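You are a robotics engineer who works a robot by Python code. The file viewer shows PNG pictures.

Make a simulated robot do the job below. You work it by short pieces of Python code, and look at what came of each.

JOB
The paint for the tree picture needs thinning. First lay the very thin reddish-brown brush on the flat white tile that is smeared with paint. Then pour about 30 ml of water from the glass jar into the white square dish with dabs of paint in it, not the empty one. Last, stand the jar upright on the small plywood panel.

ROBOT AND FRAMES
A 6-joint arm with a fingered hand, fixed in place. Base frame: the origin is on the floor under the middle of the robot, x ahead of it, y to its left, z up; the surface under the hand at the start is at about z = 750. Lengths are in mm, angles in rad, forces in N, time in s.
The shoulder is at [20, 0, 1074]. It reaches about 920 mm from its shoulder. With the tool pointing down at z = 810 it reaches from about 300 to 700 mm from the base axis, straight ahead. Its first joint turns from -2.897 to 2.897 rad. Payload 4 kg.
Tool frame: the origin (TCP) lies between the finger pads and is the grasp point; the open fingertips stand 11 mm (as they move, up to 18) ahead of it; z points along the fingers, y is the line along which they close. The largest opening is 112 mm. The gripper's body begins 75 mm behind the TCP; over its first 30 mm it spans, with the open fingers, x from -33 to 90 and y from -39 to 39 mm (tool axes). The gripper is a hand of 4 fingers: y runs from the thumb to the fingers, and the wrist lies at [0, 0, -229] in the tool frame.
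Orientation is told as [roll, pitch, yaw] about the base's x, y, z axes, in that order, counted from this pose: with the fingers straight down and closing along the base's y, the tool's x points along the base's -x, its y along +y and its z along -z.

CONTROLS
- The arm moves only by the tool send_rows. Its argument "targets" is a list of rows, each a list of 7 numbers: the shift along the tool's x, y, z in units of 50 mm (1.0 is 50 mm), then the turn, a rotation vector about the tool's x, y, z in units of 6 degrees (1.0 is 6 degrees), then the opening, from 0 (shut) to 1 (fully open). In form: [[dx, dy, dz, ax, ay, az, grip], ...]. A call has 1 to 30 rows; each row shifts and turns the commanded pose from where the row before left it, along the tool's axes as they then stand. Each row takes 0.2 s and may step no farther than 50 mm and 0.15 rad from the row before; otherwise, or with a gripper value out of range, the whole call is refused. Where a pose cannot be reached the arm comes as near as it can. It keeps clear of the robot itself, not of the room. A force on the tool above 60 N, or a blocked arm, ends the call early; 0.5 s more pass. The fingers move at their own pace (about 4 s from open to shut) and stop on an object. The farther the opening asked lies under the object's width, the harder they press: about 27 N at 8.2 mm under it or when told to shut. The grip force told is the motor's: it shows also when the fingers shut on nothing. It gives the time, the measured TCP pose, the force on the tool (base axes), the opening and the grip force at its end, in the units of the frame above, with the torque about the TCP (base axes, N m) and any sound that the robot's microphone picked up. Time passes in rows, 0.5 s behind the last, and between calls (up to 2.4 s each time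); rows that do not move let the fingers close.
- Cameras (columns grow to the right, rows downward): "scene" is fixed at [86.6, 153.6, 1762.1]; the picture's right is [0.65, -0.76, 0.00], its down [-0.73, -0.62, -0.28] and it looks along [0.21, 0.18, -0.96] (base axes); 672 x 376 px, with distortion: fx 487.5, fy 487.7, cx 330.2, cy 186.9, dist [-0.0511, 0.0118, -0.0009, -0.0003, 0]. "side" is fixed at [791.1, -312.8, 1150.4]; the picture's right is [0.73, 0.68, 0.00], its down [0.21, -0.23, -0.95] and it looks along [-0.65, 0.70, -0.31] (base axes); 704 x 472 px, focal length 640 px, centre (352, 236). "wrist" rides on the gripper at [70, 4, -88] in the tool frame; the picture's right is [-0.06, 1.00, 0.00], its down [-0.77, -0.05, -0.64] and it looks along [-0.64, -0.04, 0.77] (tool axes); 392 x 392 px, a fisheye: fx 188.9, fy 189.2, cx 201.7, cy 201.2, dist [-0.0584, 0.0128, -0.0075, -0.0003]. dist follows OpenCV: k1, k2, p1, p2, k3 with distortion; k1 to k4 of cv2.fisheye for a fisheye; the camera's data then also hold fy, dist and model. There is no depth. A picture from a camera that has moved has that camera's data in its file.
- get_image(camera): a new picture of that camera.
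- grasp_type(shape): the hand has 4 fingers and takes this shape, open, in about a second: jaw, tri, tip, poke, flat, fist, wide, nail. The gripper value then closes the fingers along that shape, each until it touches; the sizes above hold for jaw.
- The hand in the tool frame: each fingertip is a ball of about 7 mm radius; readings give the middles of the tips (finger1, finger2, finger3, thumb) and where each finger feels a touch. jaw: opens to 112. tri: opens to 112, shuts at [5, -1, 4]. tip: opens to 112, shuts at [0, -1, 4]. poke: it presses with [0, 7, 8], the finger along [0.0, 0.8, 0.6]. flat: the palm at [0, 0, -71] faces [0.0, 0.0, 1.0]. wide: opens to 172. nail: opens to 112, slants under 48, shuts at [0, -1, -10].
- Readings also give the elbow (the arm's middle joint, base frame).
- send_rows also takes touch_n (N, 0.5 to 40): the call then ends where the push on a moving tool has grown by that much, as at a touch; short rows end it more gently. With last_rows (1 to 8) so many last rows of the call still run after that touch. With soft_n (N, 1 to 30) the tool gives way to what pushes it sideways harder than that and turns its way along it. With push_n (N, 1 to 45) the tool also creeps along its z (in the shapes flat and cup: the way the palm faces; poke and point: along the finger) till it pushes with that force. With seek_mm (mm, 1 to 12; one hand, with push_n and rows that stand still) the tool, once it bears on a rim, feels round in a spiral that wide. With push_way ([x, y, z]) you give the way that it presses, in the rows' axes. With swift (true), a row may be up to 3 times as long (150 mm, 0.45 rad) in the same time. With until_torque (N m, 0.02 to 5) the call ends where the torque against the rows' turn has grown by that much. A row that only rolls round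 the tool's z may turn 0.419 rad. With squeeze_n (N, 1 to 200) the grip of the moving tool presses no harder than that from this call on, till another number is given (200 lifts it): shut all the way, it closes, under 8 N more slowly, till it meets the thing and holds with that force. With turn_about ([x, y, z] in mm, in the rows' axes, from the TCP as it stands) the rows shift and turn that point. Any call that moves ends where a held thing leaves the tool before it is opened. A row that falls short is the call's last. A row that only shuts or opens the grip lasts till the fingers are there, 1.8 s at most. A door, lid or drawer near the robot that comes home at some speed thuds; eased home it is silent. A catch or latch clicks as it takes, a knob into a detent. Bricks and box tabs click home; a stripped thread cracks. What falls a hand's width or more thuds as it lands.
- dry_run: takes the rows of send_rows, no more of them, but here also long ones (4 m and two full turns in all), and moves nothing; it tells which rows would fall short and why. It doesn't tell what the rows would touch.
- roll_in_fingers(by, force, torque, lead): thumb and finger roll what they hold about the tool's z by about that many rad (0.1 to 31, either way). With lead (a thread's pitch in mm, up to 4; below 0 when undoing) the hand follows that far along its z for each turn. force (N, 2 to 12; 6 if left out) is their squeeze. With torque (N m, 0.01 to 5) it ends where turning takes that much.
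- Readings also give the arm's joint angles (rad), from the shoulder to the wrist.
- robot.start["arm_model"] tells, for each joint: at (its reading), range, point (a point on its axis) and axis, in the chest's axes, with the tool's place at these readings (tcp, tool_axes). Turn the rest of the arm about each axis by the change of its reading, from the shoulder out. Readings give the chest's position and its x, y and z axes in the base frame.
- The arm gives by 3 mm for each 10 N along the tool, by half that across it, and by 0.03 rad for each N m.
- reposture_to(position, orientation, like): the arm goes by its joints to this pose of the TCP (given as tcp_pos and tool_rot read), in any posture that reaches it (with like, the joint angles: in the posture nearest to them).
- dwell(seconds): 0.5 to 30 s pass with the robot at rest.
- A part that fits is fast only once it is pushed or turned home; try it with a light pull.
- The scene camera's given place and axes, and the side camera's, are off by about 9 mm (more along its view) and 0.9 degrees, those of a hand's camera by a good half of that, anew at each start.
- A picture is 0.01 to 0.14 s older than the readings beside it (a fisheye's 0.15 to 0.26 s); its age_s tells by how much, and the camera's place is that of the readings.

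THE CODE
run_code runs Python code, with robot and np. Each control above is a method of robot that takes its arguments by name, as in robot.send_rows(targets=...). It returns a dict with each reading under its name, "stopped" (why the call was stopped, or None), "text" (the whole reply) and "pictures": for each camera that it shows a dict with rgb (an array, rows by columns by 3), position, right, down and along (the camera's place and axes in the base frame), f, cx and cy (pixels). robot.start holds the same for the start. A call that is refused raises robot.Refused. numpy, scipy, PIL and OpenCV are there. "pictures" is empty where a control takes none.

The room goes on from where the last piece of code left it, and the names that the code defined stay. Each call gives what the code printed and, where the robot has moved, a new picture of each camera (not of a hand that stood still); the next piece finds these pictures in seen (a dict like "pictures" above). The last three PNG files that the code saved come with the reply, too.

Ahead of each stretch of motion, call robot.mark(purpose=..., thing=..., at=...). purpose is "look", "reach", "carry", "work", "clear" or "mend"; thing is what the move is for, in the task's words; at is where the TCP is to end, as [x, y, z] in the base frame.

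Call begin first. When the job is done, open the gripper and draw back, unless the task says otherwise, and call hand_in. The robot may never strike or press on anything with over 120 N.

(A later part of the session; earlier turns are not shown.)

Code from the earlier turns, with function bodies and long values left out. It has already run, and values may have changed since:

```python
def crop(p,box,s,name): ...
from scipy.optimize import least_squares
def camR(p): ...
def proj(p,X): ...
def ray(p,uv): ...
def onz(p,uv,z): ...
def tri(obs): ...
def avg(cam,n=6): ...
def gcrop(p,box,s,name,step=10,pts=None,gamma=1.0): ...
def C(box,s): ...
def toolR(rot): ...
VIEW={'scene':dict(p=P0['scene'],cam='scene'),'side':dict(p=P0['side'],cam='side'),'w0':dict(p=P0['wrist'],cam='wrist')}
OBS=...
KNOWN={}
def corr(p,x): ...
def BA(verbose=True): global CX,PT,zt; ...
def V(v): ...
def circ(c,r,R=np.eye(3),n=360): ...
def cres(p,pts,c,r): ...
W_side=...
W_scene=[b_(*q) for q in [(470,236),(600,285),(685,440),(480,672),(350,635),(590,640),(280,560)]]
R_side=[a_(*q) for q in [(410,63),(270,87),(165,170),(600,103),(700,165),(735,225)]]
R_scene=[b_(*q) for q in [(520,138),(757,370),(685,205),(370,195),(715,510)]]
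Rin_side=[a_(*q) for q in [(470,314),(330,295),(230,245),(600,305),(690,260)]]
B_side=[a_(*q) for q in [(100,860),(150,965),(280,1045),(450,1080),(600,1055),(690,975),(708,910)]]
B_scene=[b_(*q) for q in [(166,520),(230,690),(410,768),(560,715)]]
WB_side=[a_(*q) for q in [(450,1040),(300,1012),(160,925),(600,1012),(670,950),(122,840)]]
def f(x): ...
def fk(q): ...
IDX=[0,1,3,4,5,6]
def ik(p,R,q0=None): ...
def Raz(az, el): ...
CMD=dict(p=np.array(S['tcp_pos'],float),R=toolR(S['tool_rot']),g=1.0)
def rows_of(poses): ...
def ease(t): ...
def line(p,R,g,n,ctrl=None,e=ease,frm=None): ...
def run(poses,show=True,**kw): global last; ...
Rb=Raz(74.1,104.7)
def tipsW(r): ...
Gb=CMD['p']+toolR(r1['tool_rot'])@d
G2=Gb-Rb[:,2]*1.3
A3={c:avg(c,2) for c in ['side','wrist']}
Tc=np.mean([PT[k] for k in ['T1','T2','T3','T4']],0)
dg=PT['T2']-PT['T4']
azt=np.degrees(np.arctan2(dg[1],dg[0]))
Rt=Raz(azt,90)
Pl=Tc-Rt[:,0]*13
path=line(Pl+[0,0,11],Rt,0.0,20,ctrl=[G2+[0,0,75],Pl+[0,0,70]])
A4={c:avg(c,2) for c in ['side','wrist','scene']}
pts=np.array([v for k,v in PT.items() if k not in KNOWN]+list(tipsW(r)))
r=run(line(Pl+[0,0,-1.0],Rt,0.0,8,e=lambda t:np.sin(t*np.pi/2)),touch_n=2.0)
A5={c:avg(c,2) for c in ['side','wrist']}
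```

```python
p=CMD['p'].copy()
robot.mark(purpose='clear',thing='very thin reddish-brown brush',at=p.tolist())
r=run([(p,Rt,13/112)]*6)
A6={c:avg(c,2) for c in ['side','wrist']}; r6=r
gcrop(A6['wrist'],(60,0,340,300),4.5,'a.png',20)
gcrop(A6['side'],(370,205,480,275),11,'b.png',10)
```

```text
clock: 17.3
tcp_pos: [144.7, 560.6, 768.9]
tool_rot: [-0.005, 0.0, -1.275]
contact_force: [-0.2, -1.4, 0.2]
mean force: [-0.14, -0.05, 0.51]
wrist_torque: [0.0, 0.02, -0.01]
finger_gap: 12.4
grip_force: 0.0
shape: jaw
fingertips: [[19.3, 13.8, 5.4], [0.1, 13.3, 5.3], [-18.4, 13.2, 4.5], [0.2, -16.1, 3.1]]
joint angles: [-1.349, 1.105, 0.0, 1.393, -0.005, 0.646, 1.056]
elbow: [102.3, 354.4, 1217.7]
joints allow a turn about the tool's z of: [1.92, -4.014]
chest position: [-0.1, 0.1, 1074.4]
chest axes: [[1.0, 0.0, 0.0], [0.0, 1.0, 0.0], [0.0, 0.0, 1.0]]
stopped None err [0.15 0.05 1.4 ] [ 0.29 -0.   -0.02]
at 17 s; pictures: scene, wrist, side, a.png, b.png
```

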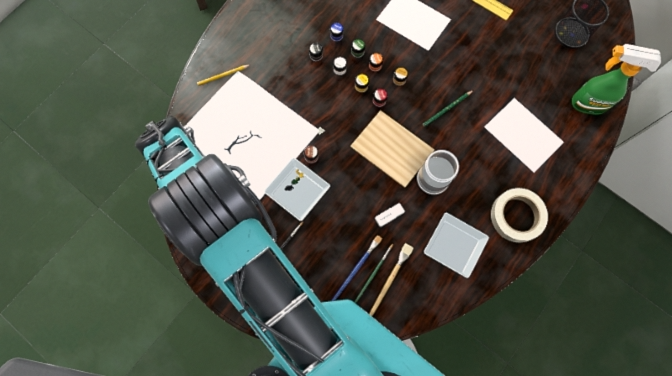

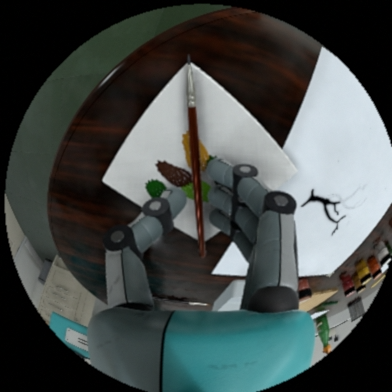

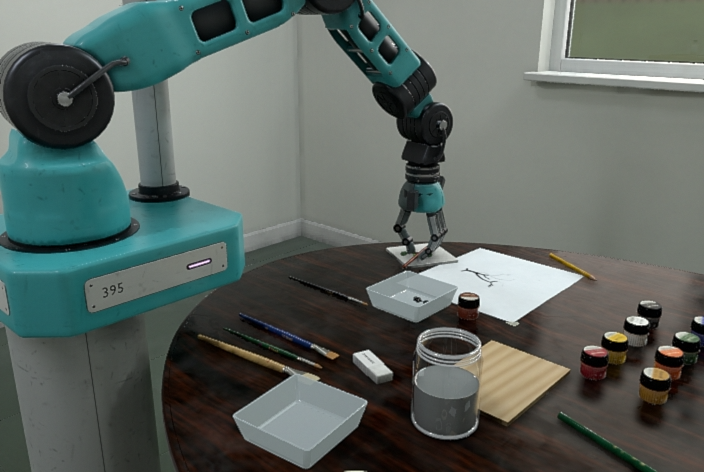

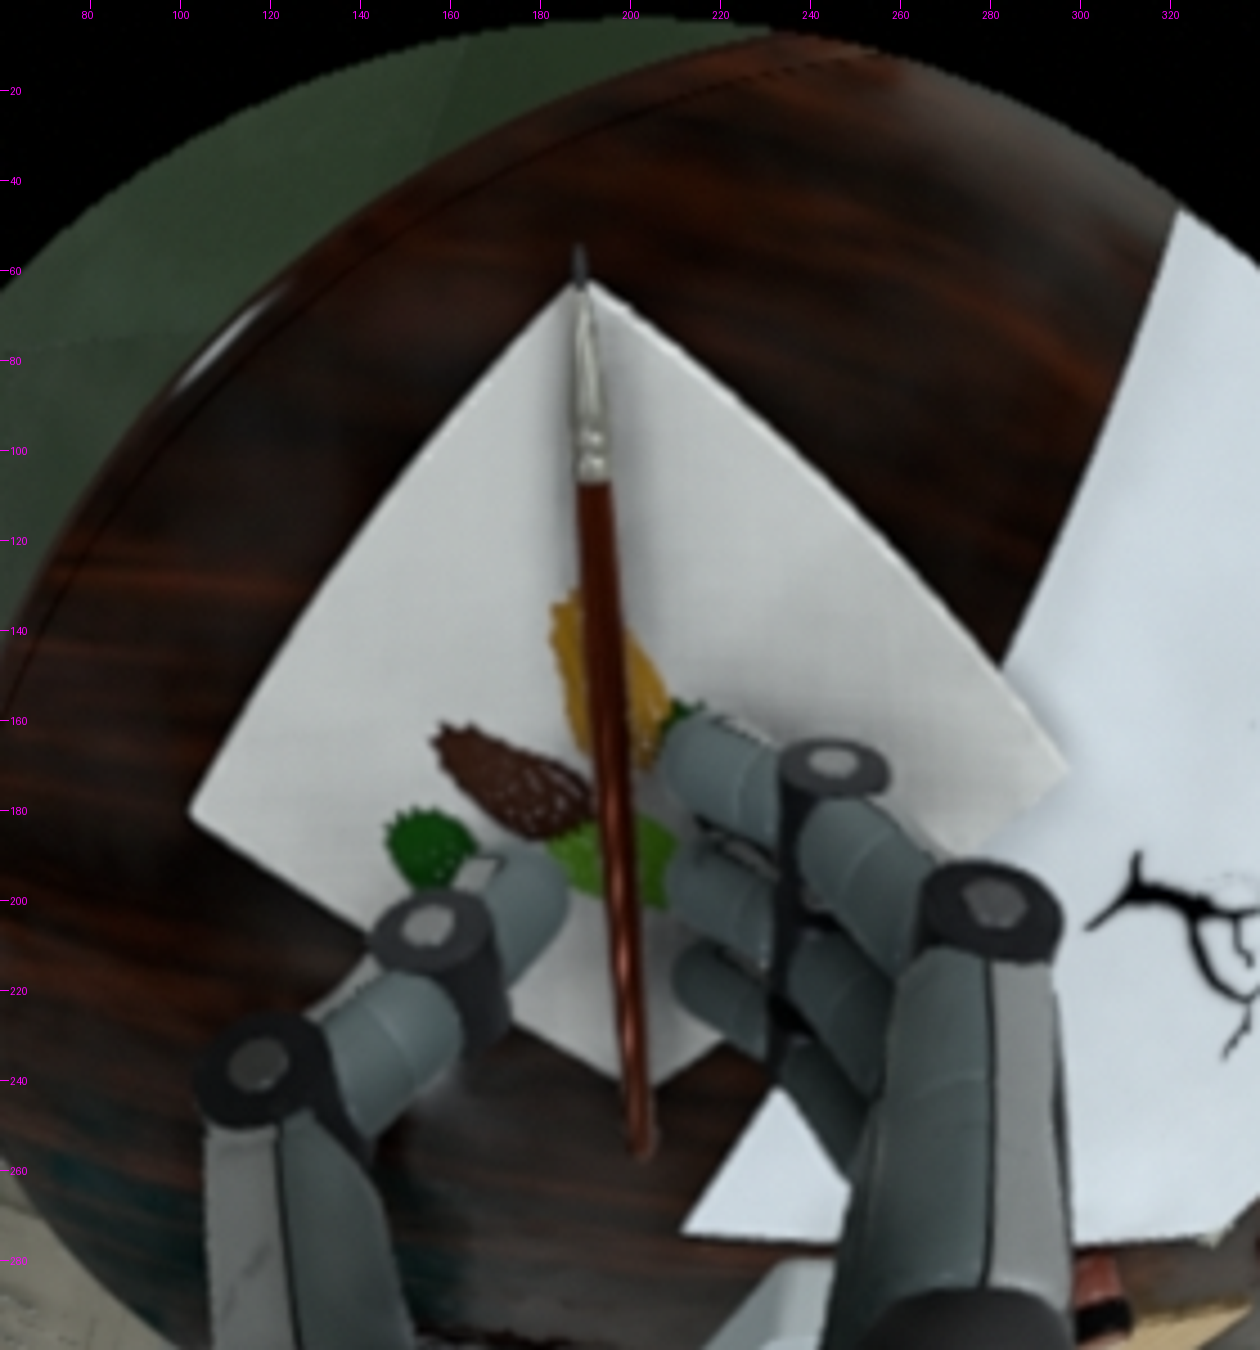

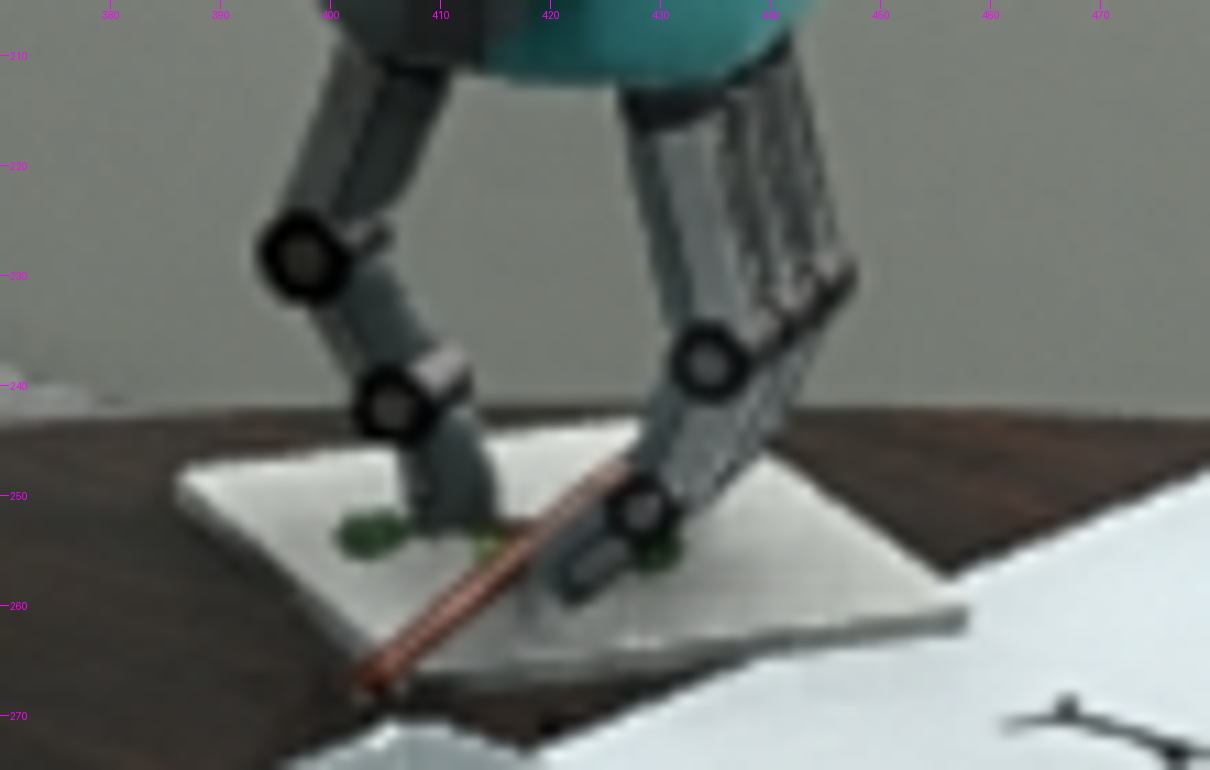

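```python
def fj(x):
    c=x[:2]
    return np.r_[cres(V('side'),W_side,np.r_[c,x[2]],x[3]),cres(V('scene'),W_scene,np.r_[c,x[2]],x[3]),
      cres(V('side'),R_side,np.r_[c,x[4]],x[5]),cres(V('scene'),R_scene,np.r_[c,x[4]],x[5]),cres(V('side'),Rin_side,np.r_[c,x[4]],x[8]),
      cres(V('side'),B_side,np.r_[c,x[6]],x[7]),cres(V('scene'),B_scene,np.r_[c,x[6]],x[7]),cres(V('side'),WB_side,np.r_[c,x[9]],x[3])]
JF=least_squares(fj,[472,180,805,32,845,32,751,35,29,755]).x; print(JF)
print([PT[k] for k in ['D1','D2','D3','D4','P1','P2','P3','P4']])
def jpath(path,q0=None,every=2):
    q=np.array(last['joint angles']) if q0 is None else q0
    for i,(p,R,g) in enumerate(path):
        q,er=ik(p,R,q)
        if i%every==0 or i==len(path)-1: print(i,p,q[IDX],er,round(g*112))
    return q
AZ,EL=105,38
Rj=Raz(AZ,EL); hj=np.array([np.cos(np.radians(AZ)),np.sin(np.radians(AZ)),0])
Gj=np.r_[JF[:2],795]-Rj[:,2]*2.5
prej=Gj+[0,0,88]-hj*35
p=CMD['p'].copy()
up=line(p+[0,0,22],Rt,15/112,4,e=lambda t:t*t)
tr=line(prej,Rj,1.0,24,ctrl=[p+[0,0,150],prej+[-20,50,70]],frm=up[-1],e=lambda t:ease(0.12+0.88*t)/(1-ease(0.12))-ease(0.12)/(1-ease(0.12)))
path=up+tr
q=jpath(path); print(np.abs(np.array(rows_of(path))).max(0))
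print(robot.dry_run(targets=rows_of(path))['text'])
gcrop(A4['scene'],(250,130,350,230),10,'a.png',10,pts=proj(V('scene'),[PT[k] for k in ['D1','D2','D3','D4']]))
```

```text
[469.76 180.09 798.92  33.54 845.32  32.19 753.47  36.21  28.68 756.84]
[array([213.61, 339.15, 780.57]), array([213.93, 438.42, 780.63]), array([311.62, 436.6 , 780.6 ]), array([311.62, 336.12, 781.65]), array([412.65, 367.95, 755.01]), array([523.55, 366.9 , 755.71]), array([523.61, 216.66, 755.83]), array([414.01, 215.92, 756.85])]
0 [144.55 560.55 768.88] [-1.35  1.1   1.4  -0.    0.64  1.06] 0.0 14
2 [144.55 560.55 779.88] [-1.35  1.08  1.4  -0.    0.66  1.06] 0.0 14
4 [145.14 559.87 798.97] [-1.34  1.03  1.44 -0.01  0.65  1.06] 0.0 19
6 [152.25 551.58 822.87] [-1.31  0.95  1.54 -0.05  0.58  1.05] 0.0 27
8 [172.05 528.41 850.15] [-1.24  0.85  1.69 -0.11  0.47  1.  ] 0.0 35
10 [207.54 486.66 876.63] [-1.1   0.74  1.86 -0.19  0.34  0.89] 0.0 43
12 [256.98 428.05 898.53] [-0.88  0.65  2.02 -0.31  0.25  0.71] 0.0 51
14 [314.07 359.6  913.11] [-0.59  0.62  2.09 -0.46  0.24  0.47] 0.0 59
16 [370.07 291.31 919.22] [-0.31  0.66  2.07 -0.61  0.32  0.26] 0.0 68
18 [416.86 232.7  917.45] [-0.09  0.74  1.97 -0.75  0.44  0.15] 0.0 76
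20 [449.72 189.68 909.93] [ 0.05  0.84  1.84 -0.87  0.53  0.12] 0.0 84
22 [468.48 163.16 899.86] [ 0.13  0.93  1.74 -0.97  0.59  0.12] 0.0 92
24 [476.67 149.85 890.67] [ 0.17  0.99  1.68 -1.03  0.62  0.13] 0.0 100
26 [479.11 144.91 885.26] [ 0.19  1.02  1.65 -1.06  0.62  0.14] 0.0 108
27 [479.32 144.38 884.54] [ 0.19  1.03  1.65 -1.06  0.62  0.14] 0.0 112
[0.71 0.36 0.45 0.01 0.52 0.02 1.  ]
every row is in reach
fingertips at the last pose, as now bent (base frame): [[487.0, 162.0, 897.0], [490.0, 151.0, 882.0], [493.0, 140.0, 867.0], [464.0, 142.0, 883.0]]
at 17 s; pictures: scene, wrist, side, a.png
```

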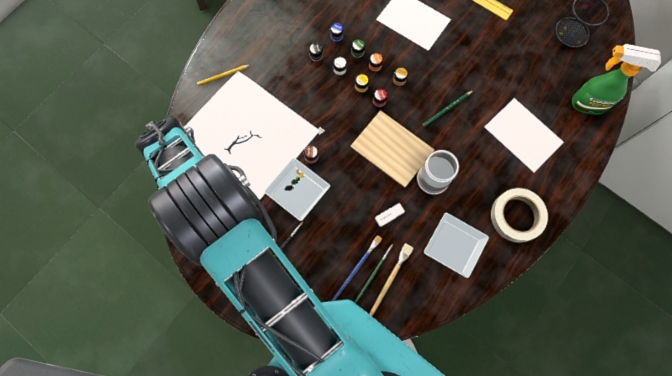

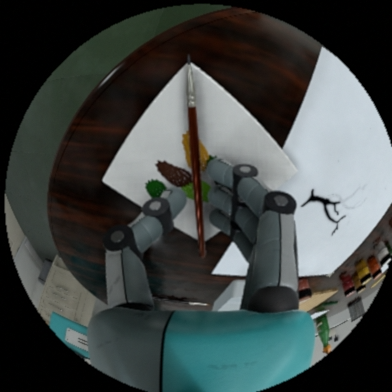

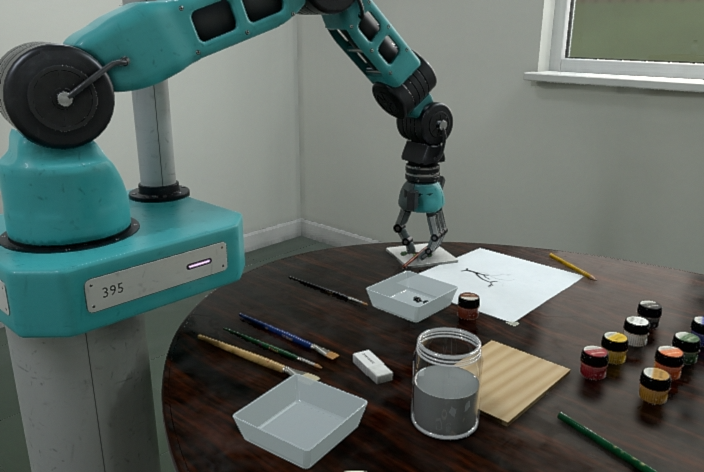

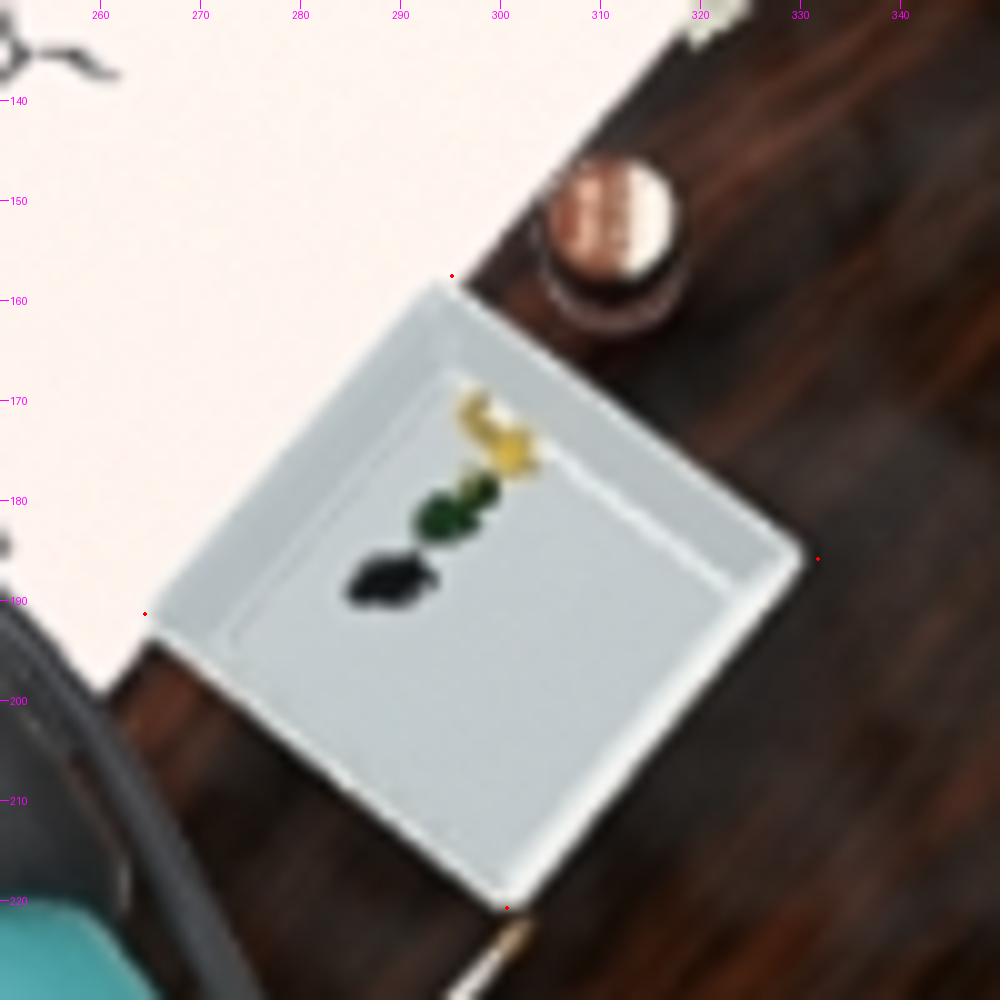

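```python
robot.mark(purpose='reach',thing='glass jar',at=Gj.tolist())
r=run(path)
A7={c:avg(c,2) for c in ['side','wrist','scene']}; r7=r
def jarpts(c=None,R=np.eye(3),n=24):
    c=np.r_[JF[:2],750] if c is None else c
    return np.vstack([circ(c+R[:,2]*95.3,32.2,R,n),circ(c+R[:,2]*3.4,36.2,R,n)])
pts=np.vstack([np.array([v for k,v in PT.items() if k not in KNOWN]+list(tipsW(r))),jarpts(),circ(JF[:3],33.5,n=24)])
gcrop(A7['wrist'],(40,0,360,300),4.5,'a.png',20,pts=proj(corr(A7['wrist'],CX['wrist']),pts))
gcrop(A7['scene'],(150,130,260,230),8,'b.png',10)
```

```text
clock: 23.4
tcp_pos: [478.6, 144.6, 884.6]
tool_rot: [0.007, 0.907, -1.307]
contact_force: [0.5, -0.1, 0.8]
wrist_torque: [-0.01, -0.01, 0.0]
finger_gap: 91.8
grip_force: 0.1
shape: jaw
fingertips: [[19.2, 55.7, 5.1], [0.3, 55.3, 5.3], [-19.5, 55.2, 4.9], [0.6, -55.5, 3.8]]
joint angles: [0.194, 1.025, 0.0, 1.662, -1.056, 0.616, 0.127]
elbow: [365.6, -67.3, 1247.2]
joints allow a turn about the tool's z of: [2.793, -3.142]
chest position: [-0.1, 0.1, 1074.4]
chest axes: [[1.0, 0.0, 0.0], [0.0, 1.0, 0.0], [0.0, 0.0, 1.0]]
stopped None err [-0.72  0.22  0.06] [-0.31 -0.03 -0.07]
at 24 s; pictures: scene, wrist, side, a.png, b.png
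```

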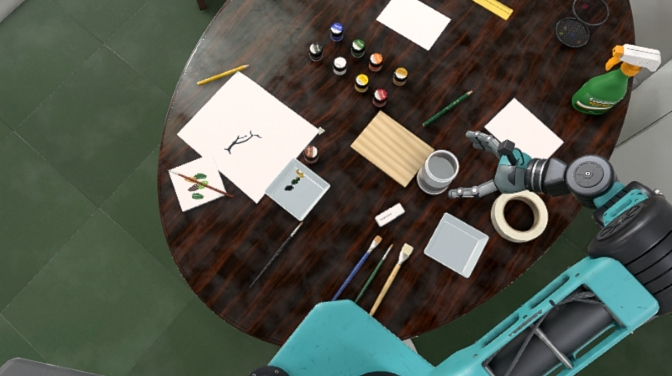

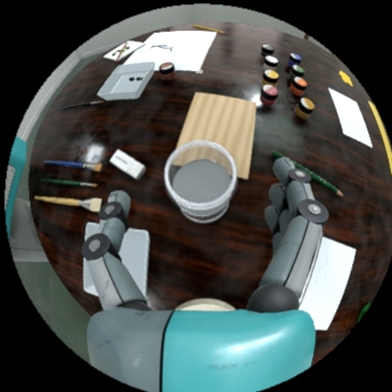

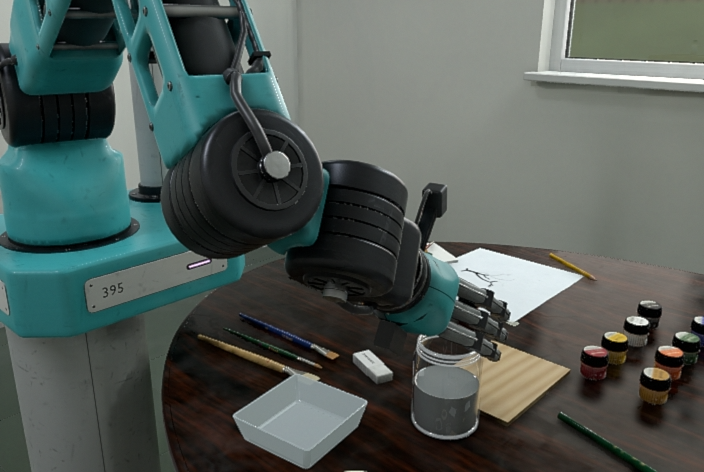

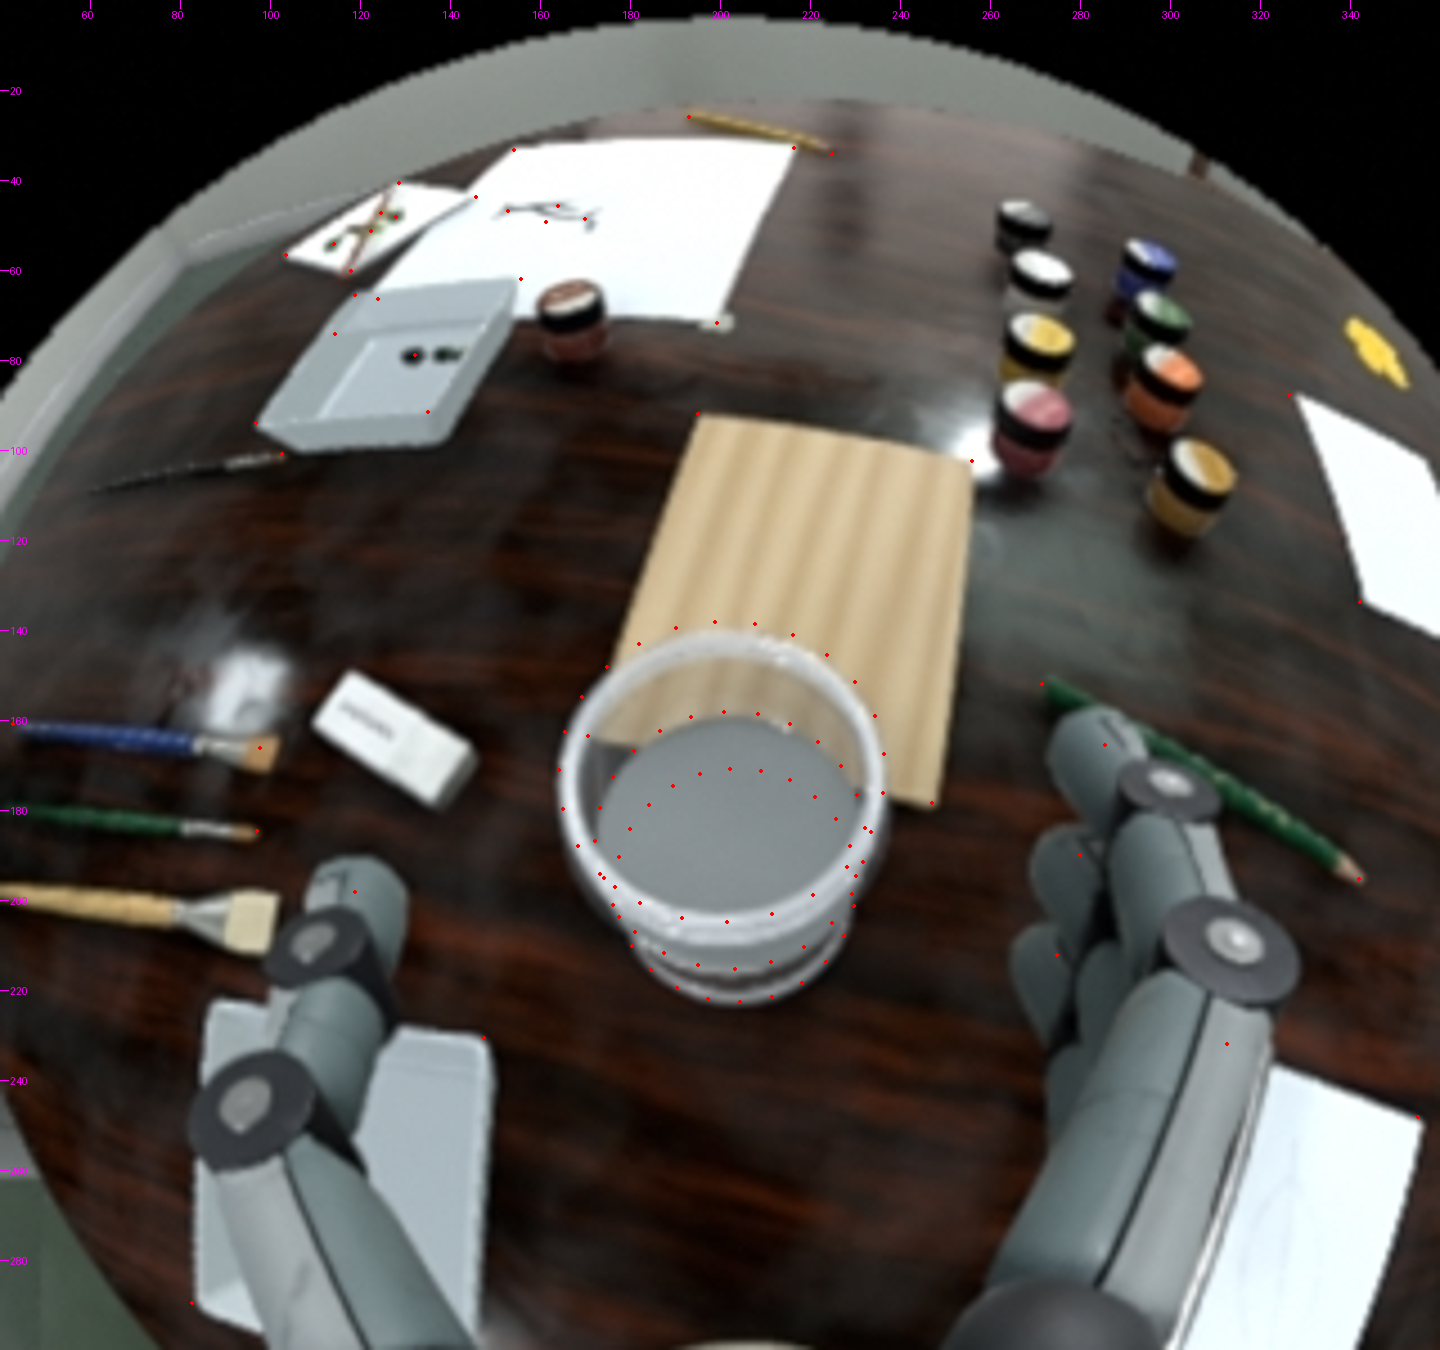

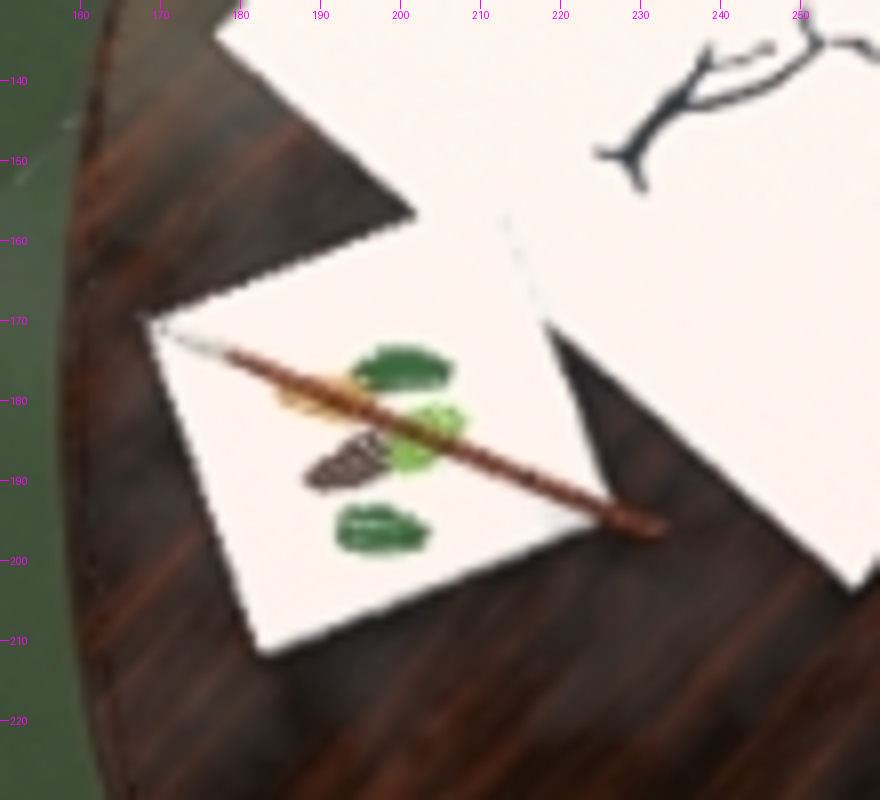

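```python
w7=C((40,0),4.5)
VIEW['w7']=dict(p=A7['wrist'],cam='wrist')
for n,q in dict(papC=(799,146),papD=(717,323),T1=(283,257),P1=(701,414),P3=(938,808),gpt=(1366,883),c12=(1361,603),c11=(1294,393),c22=(1423,1122),E1=(489,1036),blt=(262,753),grt=(259,833),dab=(413,356),D1=(256,426),D3=(519,277)).items(): OBS[n]['w7']=w7(*q)
OBS['D4']['scene']=np.array([331,185.7])
BA(False)
W_w=[w7(*q) for q in [(730,715),(650,738),(605,795),(810,745),(850,795),(735,972)]]
R_w=[w7(*q) for q in [(720,630),(612,672),(560,775),(886,780),(835,670),(725,930)]]
Rin_w=[w7(*q) for q in [(580,775),(866,780),(725,912),(620,868),(830,868)]]
def fj(x):
    c=x[:2];w=V('w7')
    return np.r_[cres(V('side'),W_side,np.r_[c,x[2]],x[3]),cres(V('scene'),W_scene,np.r_[c,x[2]],x[3]),cres(w,W_w,np.r_[c,x[2]],x[3]),
      cres(V('side'),R_side,np.r_[c,x[4]],x[5]),cres(V('scene'),R_scene,np.r_[c,x[4]],x[5]),cres(V('side'),Rin_side,np.r_[c,x[4]],x[8]),cres(w,R_w,np.r_[c,x[4]-1.5],x[5]),cres(w,Rin_w,np.r_[c,x[4]-1.5],x[8]),
      cres(V('side'),B_side,np.r_[c,x[6]],x[7]),cres(V('scene'),B_scene,np.r_[c,x[6]],x[7]),cres(V('side'),WB_side,np.r_[c,x[9]],x[3])]
s=least_squares(fj,JF);JF=s.x; print(JF,s.fun.std())
for i in range(2):
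    d=robot.dwell(seconds=5); print(d['text'] if i==0 else {k:d[k] for k in d if 'force' in k or 'torque' in k})
```

```text
cost 78.33421895639779 zt 750.1270307766778
scene [ 1.66 -7.9  -0.89] [-0.34  0.11  1.26]
side [  2.52   1.79 -11.55] [-0.22 -0.35 -0.35]
wrist [ 2.76  1.08 -3.59] [ 1.2   0.28 -0.29]
[470.63 179.48 798.24  33.54 844.62  32.38 752.68  36.2   28.65 756.02] 0.7226267260995389
clock: 28.6
tcp_pos: [478.5, 144.7, 884.6]
tool_rot: [0.007, 0.907, -1.307]
contact_force: [-0.9, -0.6, -0.2]
mean force: [0.08, 0.08, 0.02]
wrist_torque: [-0.02, -0.04, -0.01]
finger_gap: 112.0
grip_force: 0.1
shape: jaw
fingertips: [[18.6, 63.4, 5.5], [-0.8, 62.0, 5.3], [-19.2, 62.3, 5.0], [-0.6, -63.5, 3.1]]
joint angles: [0.194, 1.025, 0.0, 1.662, -1.056, 0.616, 0.127]
elbow: [365.6, -67.3, 1247.2]
chest position: [-0.1, 0.1, 1074.4]
chest axes: [[1.0, 0.0, 0.0], [0.0, 1.0, 0.0], [0.0, 0.0, 1.0]]
{'contact_force': [-1.1, 0.5, 0.0], 'mean force': [-0.03, 0.1, -0.03], 'wrist_torque': [0.0, -0.05, 0.03], 'grip_force': 0.0}
at 34 s; pictures: scene, wrist, side
```

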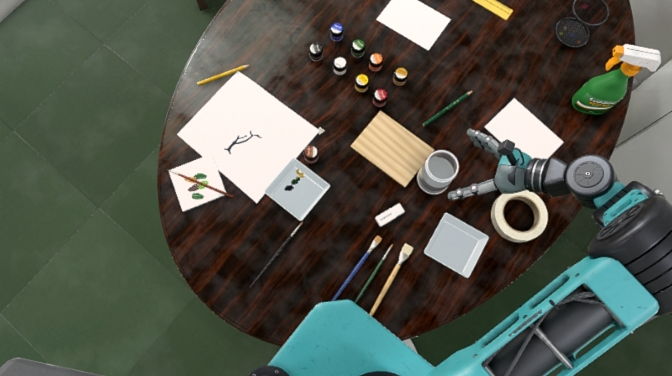

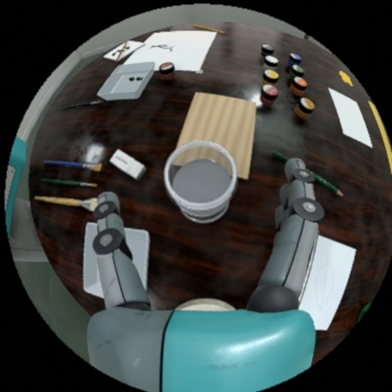

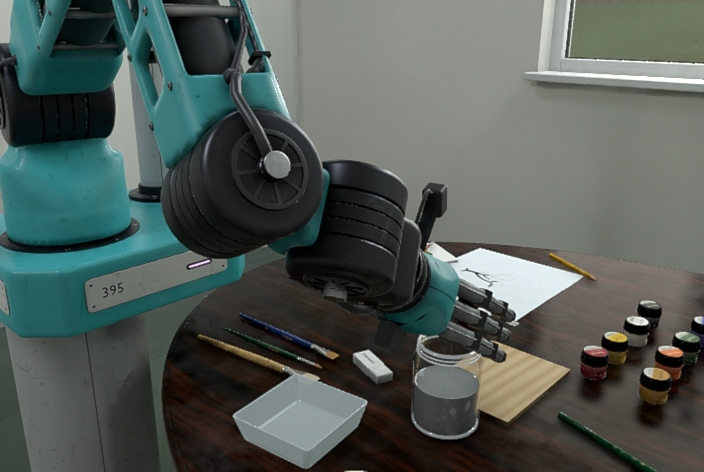

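```python
Gj=np.r_[JF[:2],794]-Rj[:,2]*3.0
robot.mark(purpose='reach',thing='glass jar',at=Gj.tolist())
path=line(Gj,Rj,1.0,10,ctrl=[Gj-hj*22+[0,0,28]])
path=[(p,R,1.0 if i<6 else 92/112) for i,(p,R,g) in enumerate(path)]
r=run(path)
A8={c:avg(c,2) for c in ['side','wrist','scene']}; r8=r
pts=np.vstack([tipsW(r),circ(np.r_[JF[:2],JF[4]],JF[5],n=24),circ(JF[:3],33.5,n=24)])
gcrop(A8['wrist'],(40,0,360,330),4,'a.png',20,pts=proj(corr(A8['wrist'],CX['wrist']),pts))
gcrop(A8['side'],(340,290,540,460),6,'b.png',10,pts=proj(V('side'),pts))
gcrop(A8['scene'],(400,130,510,230),9,'c.png',10,pts=proj(V('scene'),pts))
```

```text
clock: 36.0
tcp_pos: [469.6, 175.9, 796.5]
tool_rot: [0.007, 0.908, -1.308]
contact_force: [0.2, 0.3, 0.5]
wrist_torque: [0.01, 0.0, 0.01]
finger_gap: 92.2
grip_force: 0.0
shape: jaw
fingertips: [[19.5, 50.8, 4.7], [-0.2, 51.0, 4.3], [-19.1, 50.7, 5.0], [-0.1, -53.8, 4.0]]
joint angles: [0.126, 1.196, 0.0, 1.641, -0.974, 0.483, 0.016]
elbow: [390.9, -48.5, 1183.3]
joints allow a turn about the tool's z of: [2.967, -2.967]
chest position: [-0.1, 0.1, 1074.4]
chest axes: [[1.0, 0.0, 0.0], [0.0, 1.0, 0.0], [0.0, 0.0, 1.0]]
stopped None err [-1.64 -1.3   0.65] [-0.36  0.02 -0.04]
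at 36 s; pictures: scene, wrist, side, a.png, b.png, c.png
```

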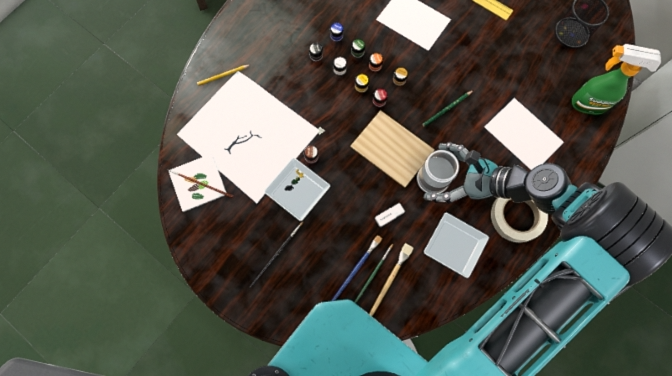

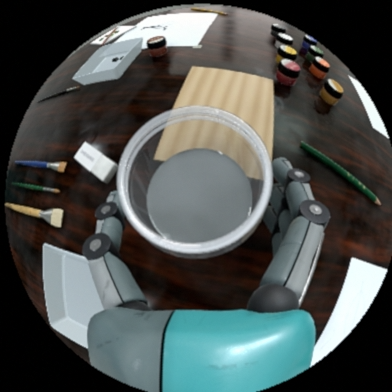

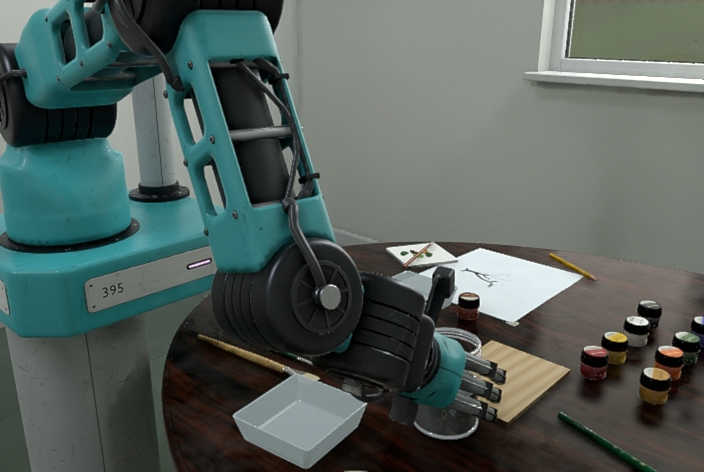

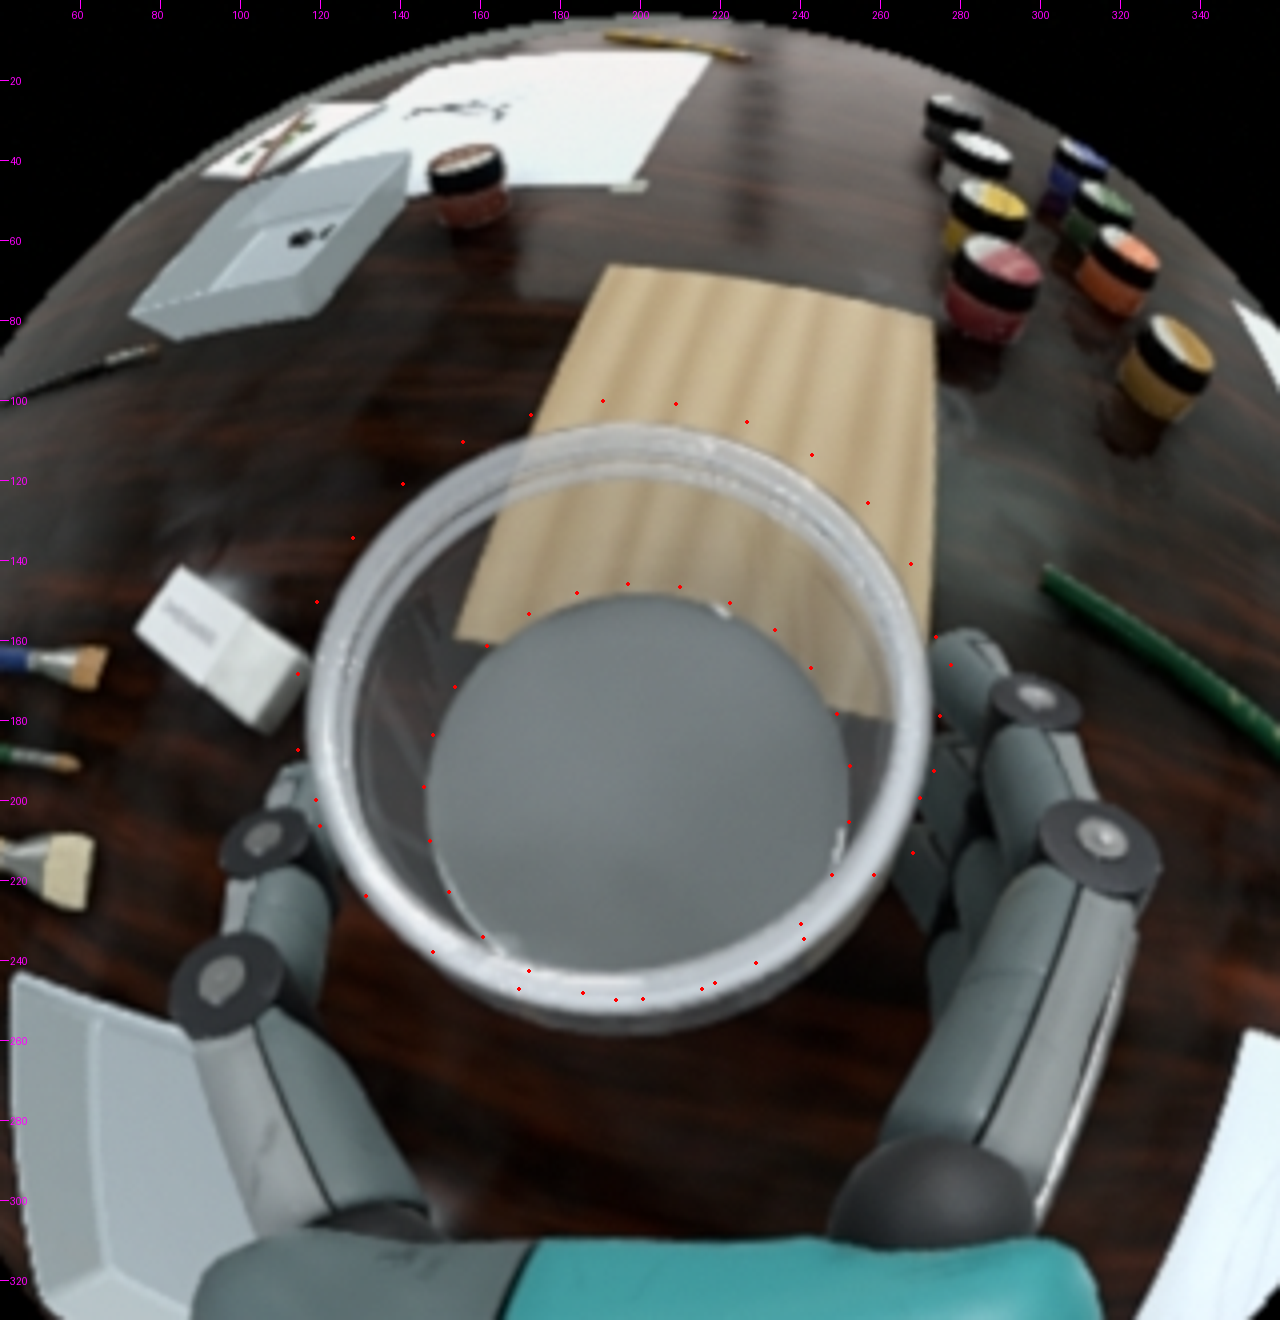

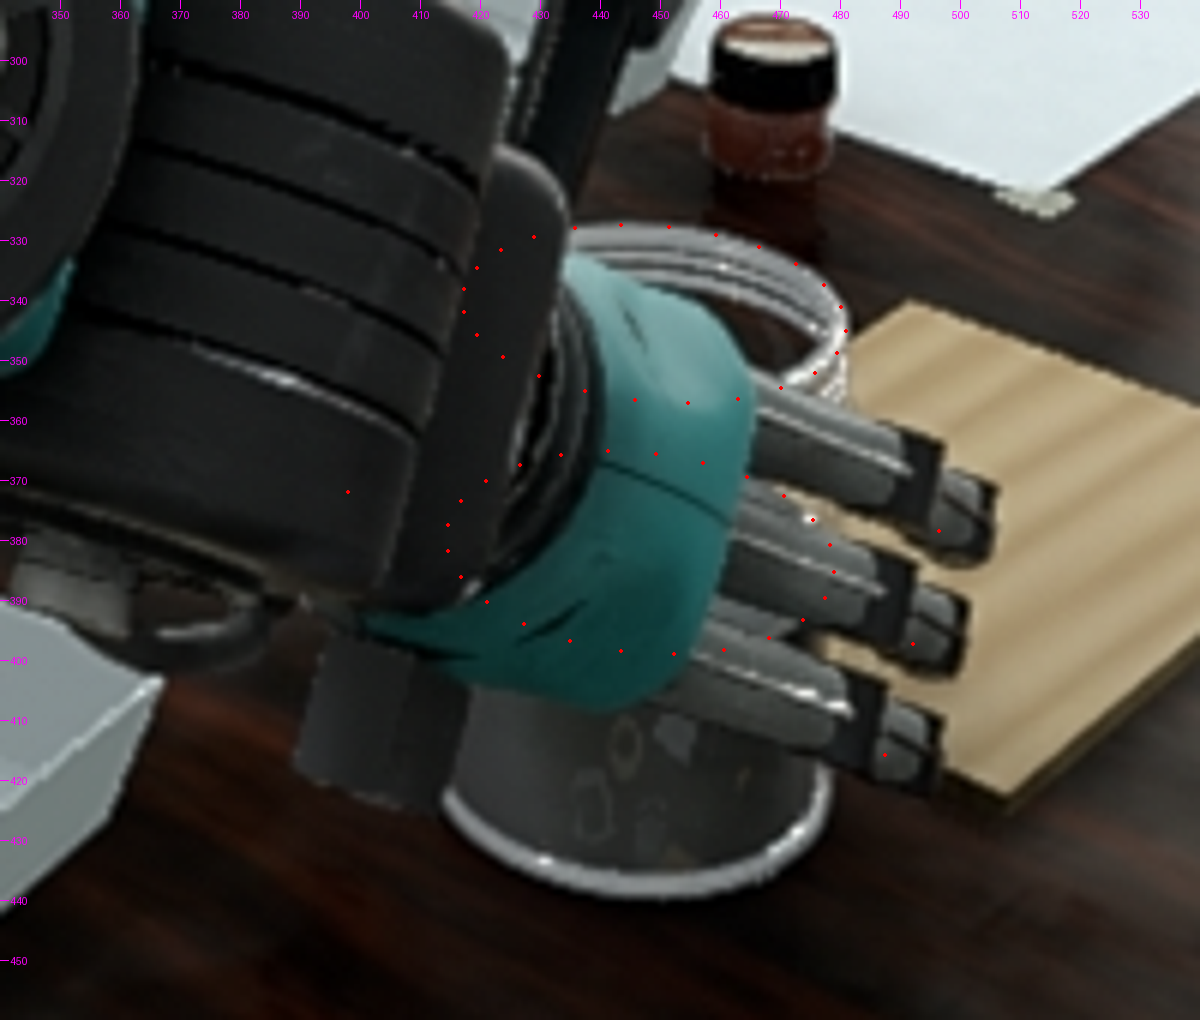

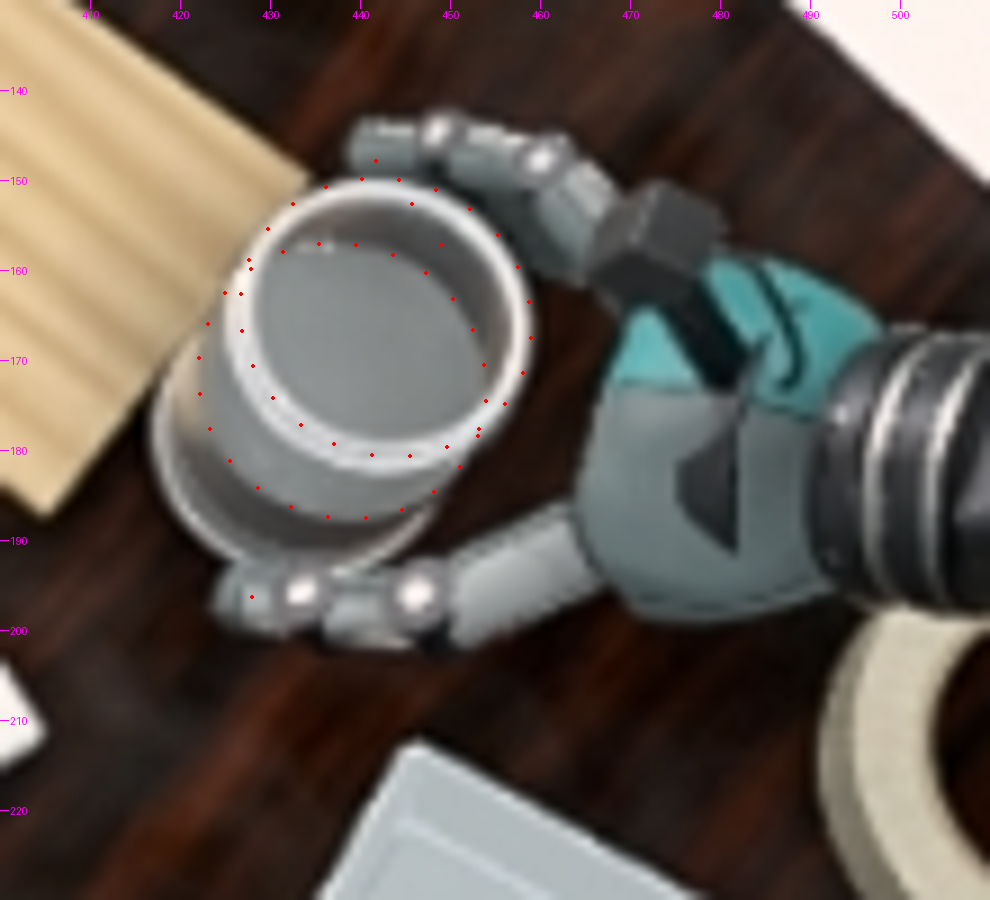

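```python
robot.mark(purpose='reach',thing='glass jar',at=Gj.tolist())
r=run([(Gj,Rj,0.0)]*3,squeeze_n=24)
A9={c:avg(c,2) for c in ['side','wrist','scene']}; r9=r
pts=np.vstack([tipsW(r),circ(np.r_[JF[:2],JF[4]],JF[5],n=24),circ(JF[:3],33.5,n=24)])
gcrop(A9['wrist'],(100,90,300,270),6,'a.png',10)
gcrop(A9['side'],(340,290,540,460),6,'b.png',10,pts=proj(V('side'),pts))
gcrop(A9['scene'],(400,130,510,230),9,'c.png',10,pts=proj(V('scene'),pts))
```

```text
clock: 38.3
tcp_pos: [469.6, 175.7, 796.5]
tool_rot: [0.007, 0.909, -1.306]
contact_force: [-0.7, -0.6, 0.2]
mean force: [0.13, 0.12, -0.01]
wrist_torque: [-0.01, -0.03, 0.05]
finger_gap: 63.6
grip_force: 23.8
shape: jaw
fingertips: [[18.2, 38.4, 3.8], [-0.1, 39.7, 5.2], [-18.4, 37.0, 4.4], [0.0, -39.4, 2.8]]
touch: [[19.0, 34.3, 3.7], [0.1, 35.7, 4.0], [-20.0, 33.3, 4.8], [1.0, -36.4, 3.6]]
joint angles: [0.126, 1.196, 0.0, 1.639, -0.972, 0.485, 0.016]
elbow: [390.9, -48.5, 1183.3]
joints allow a turn about the tool's z of: [2.967, -2.967]
chest position: [-0.1, 0.1, 1074.4]
chest axes: [[1.0, 0.0, 0.0], [0.0, 1.0, 0.0], [0.0, 0.0, 1.0]]
stopped None err [-1.64 -1.5   0.65] [-0.27  0.08 -0.11]
at 38 s; pictures: scene, wrist, side, a.png, b.png, c.png
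```

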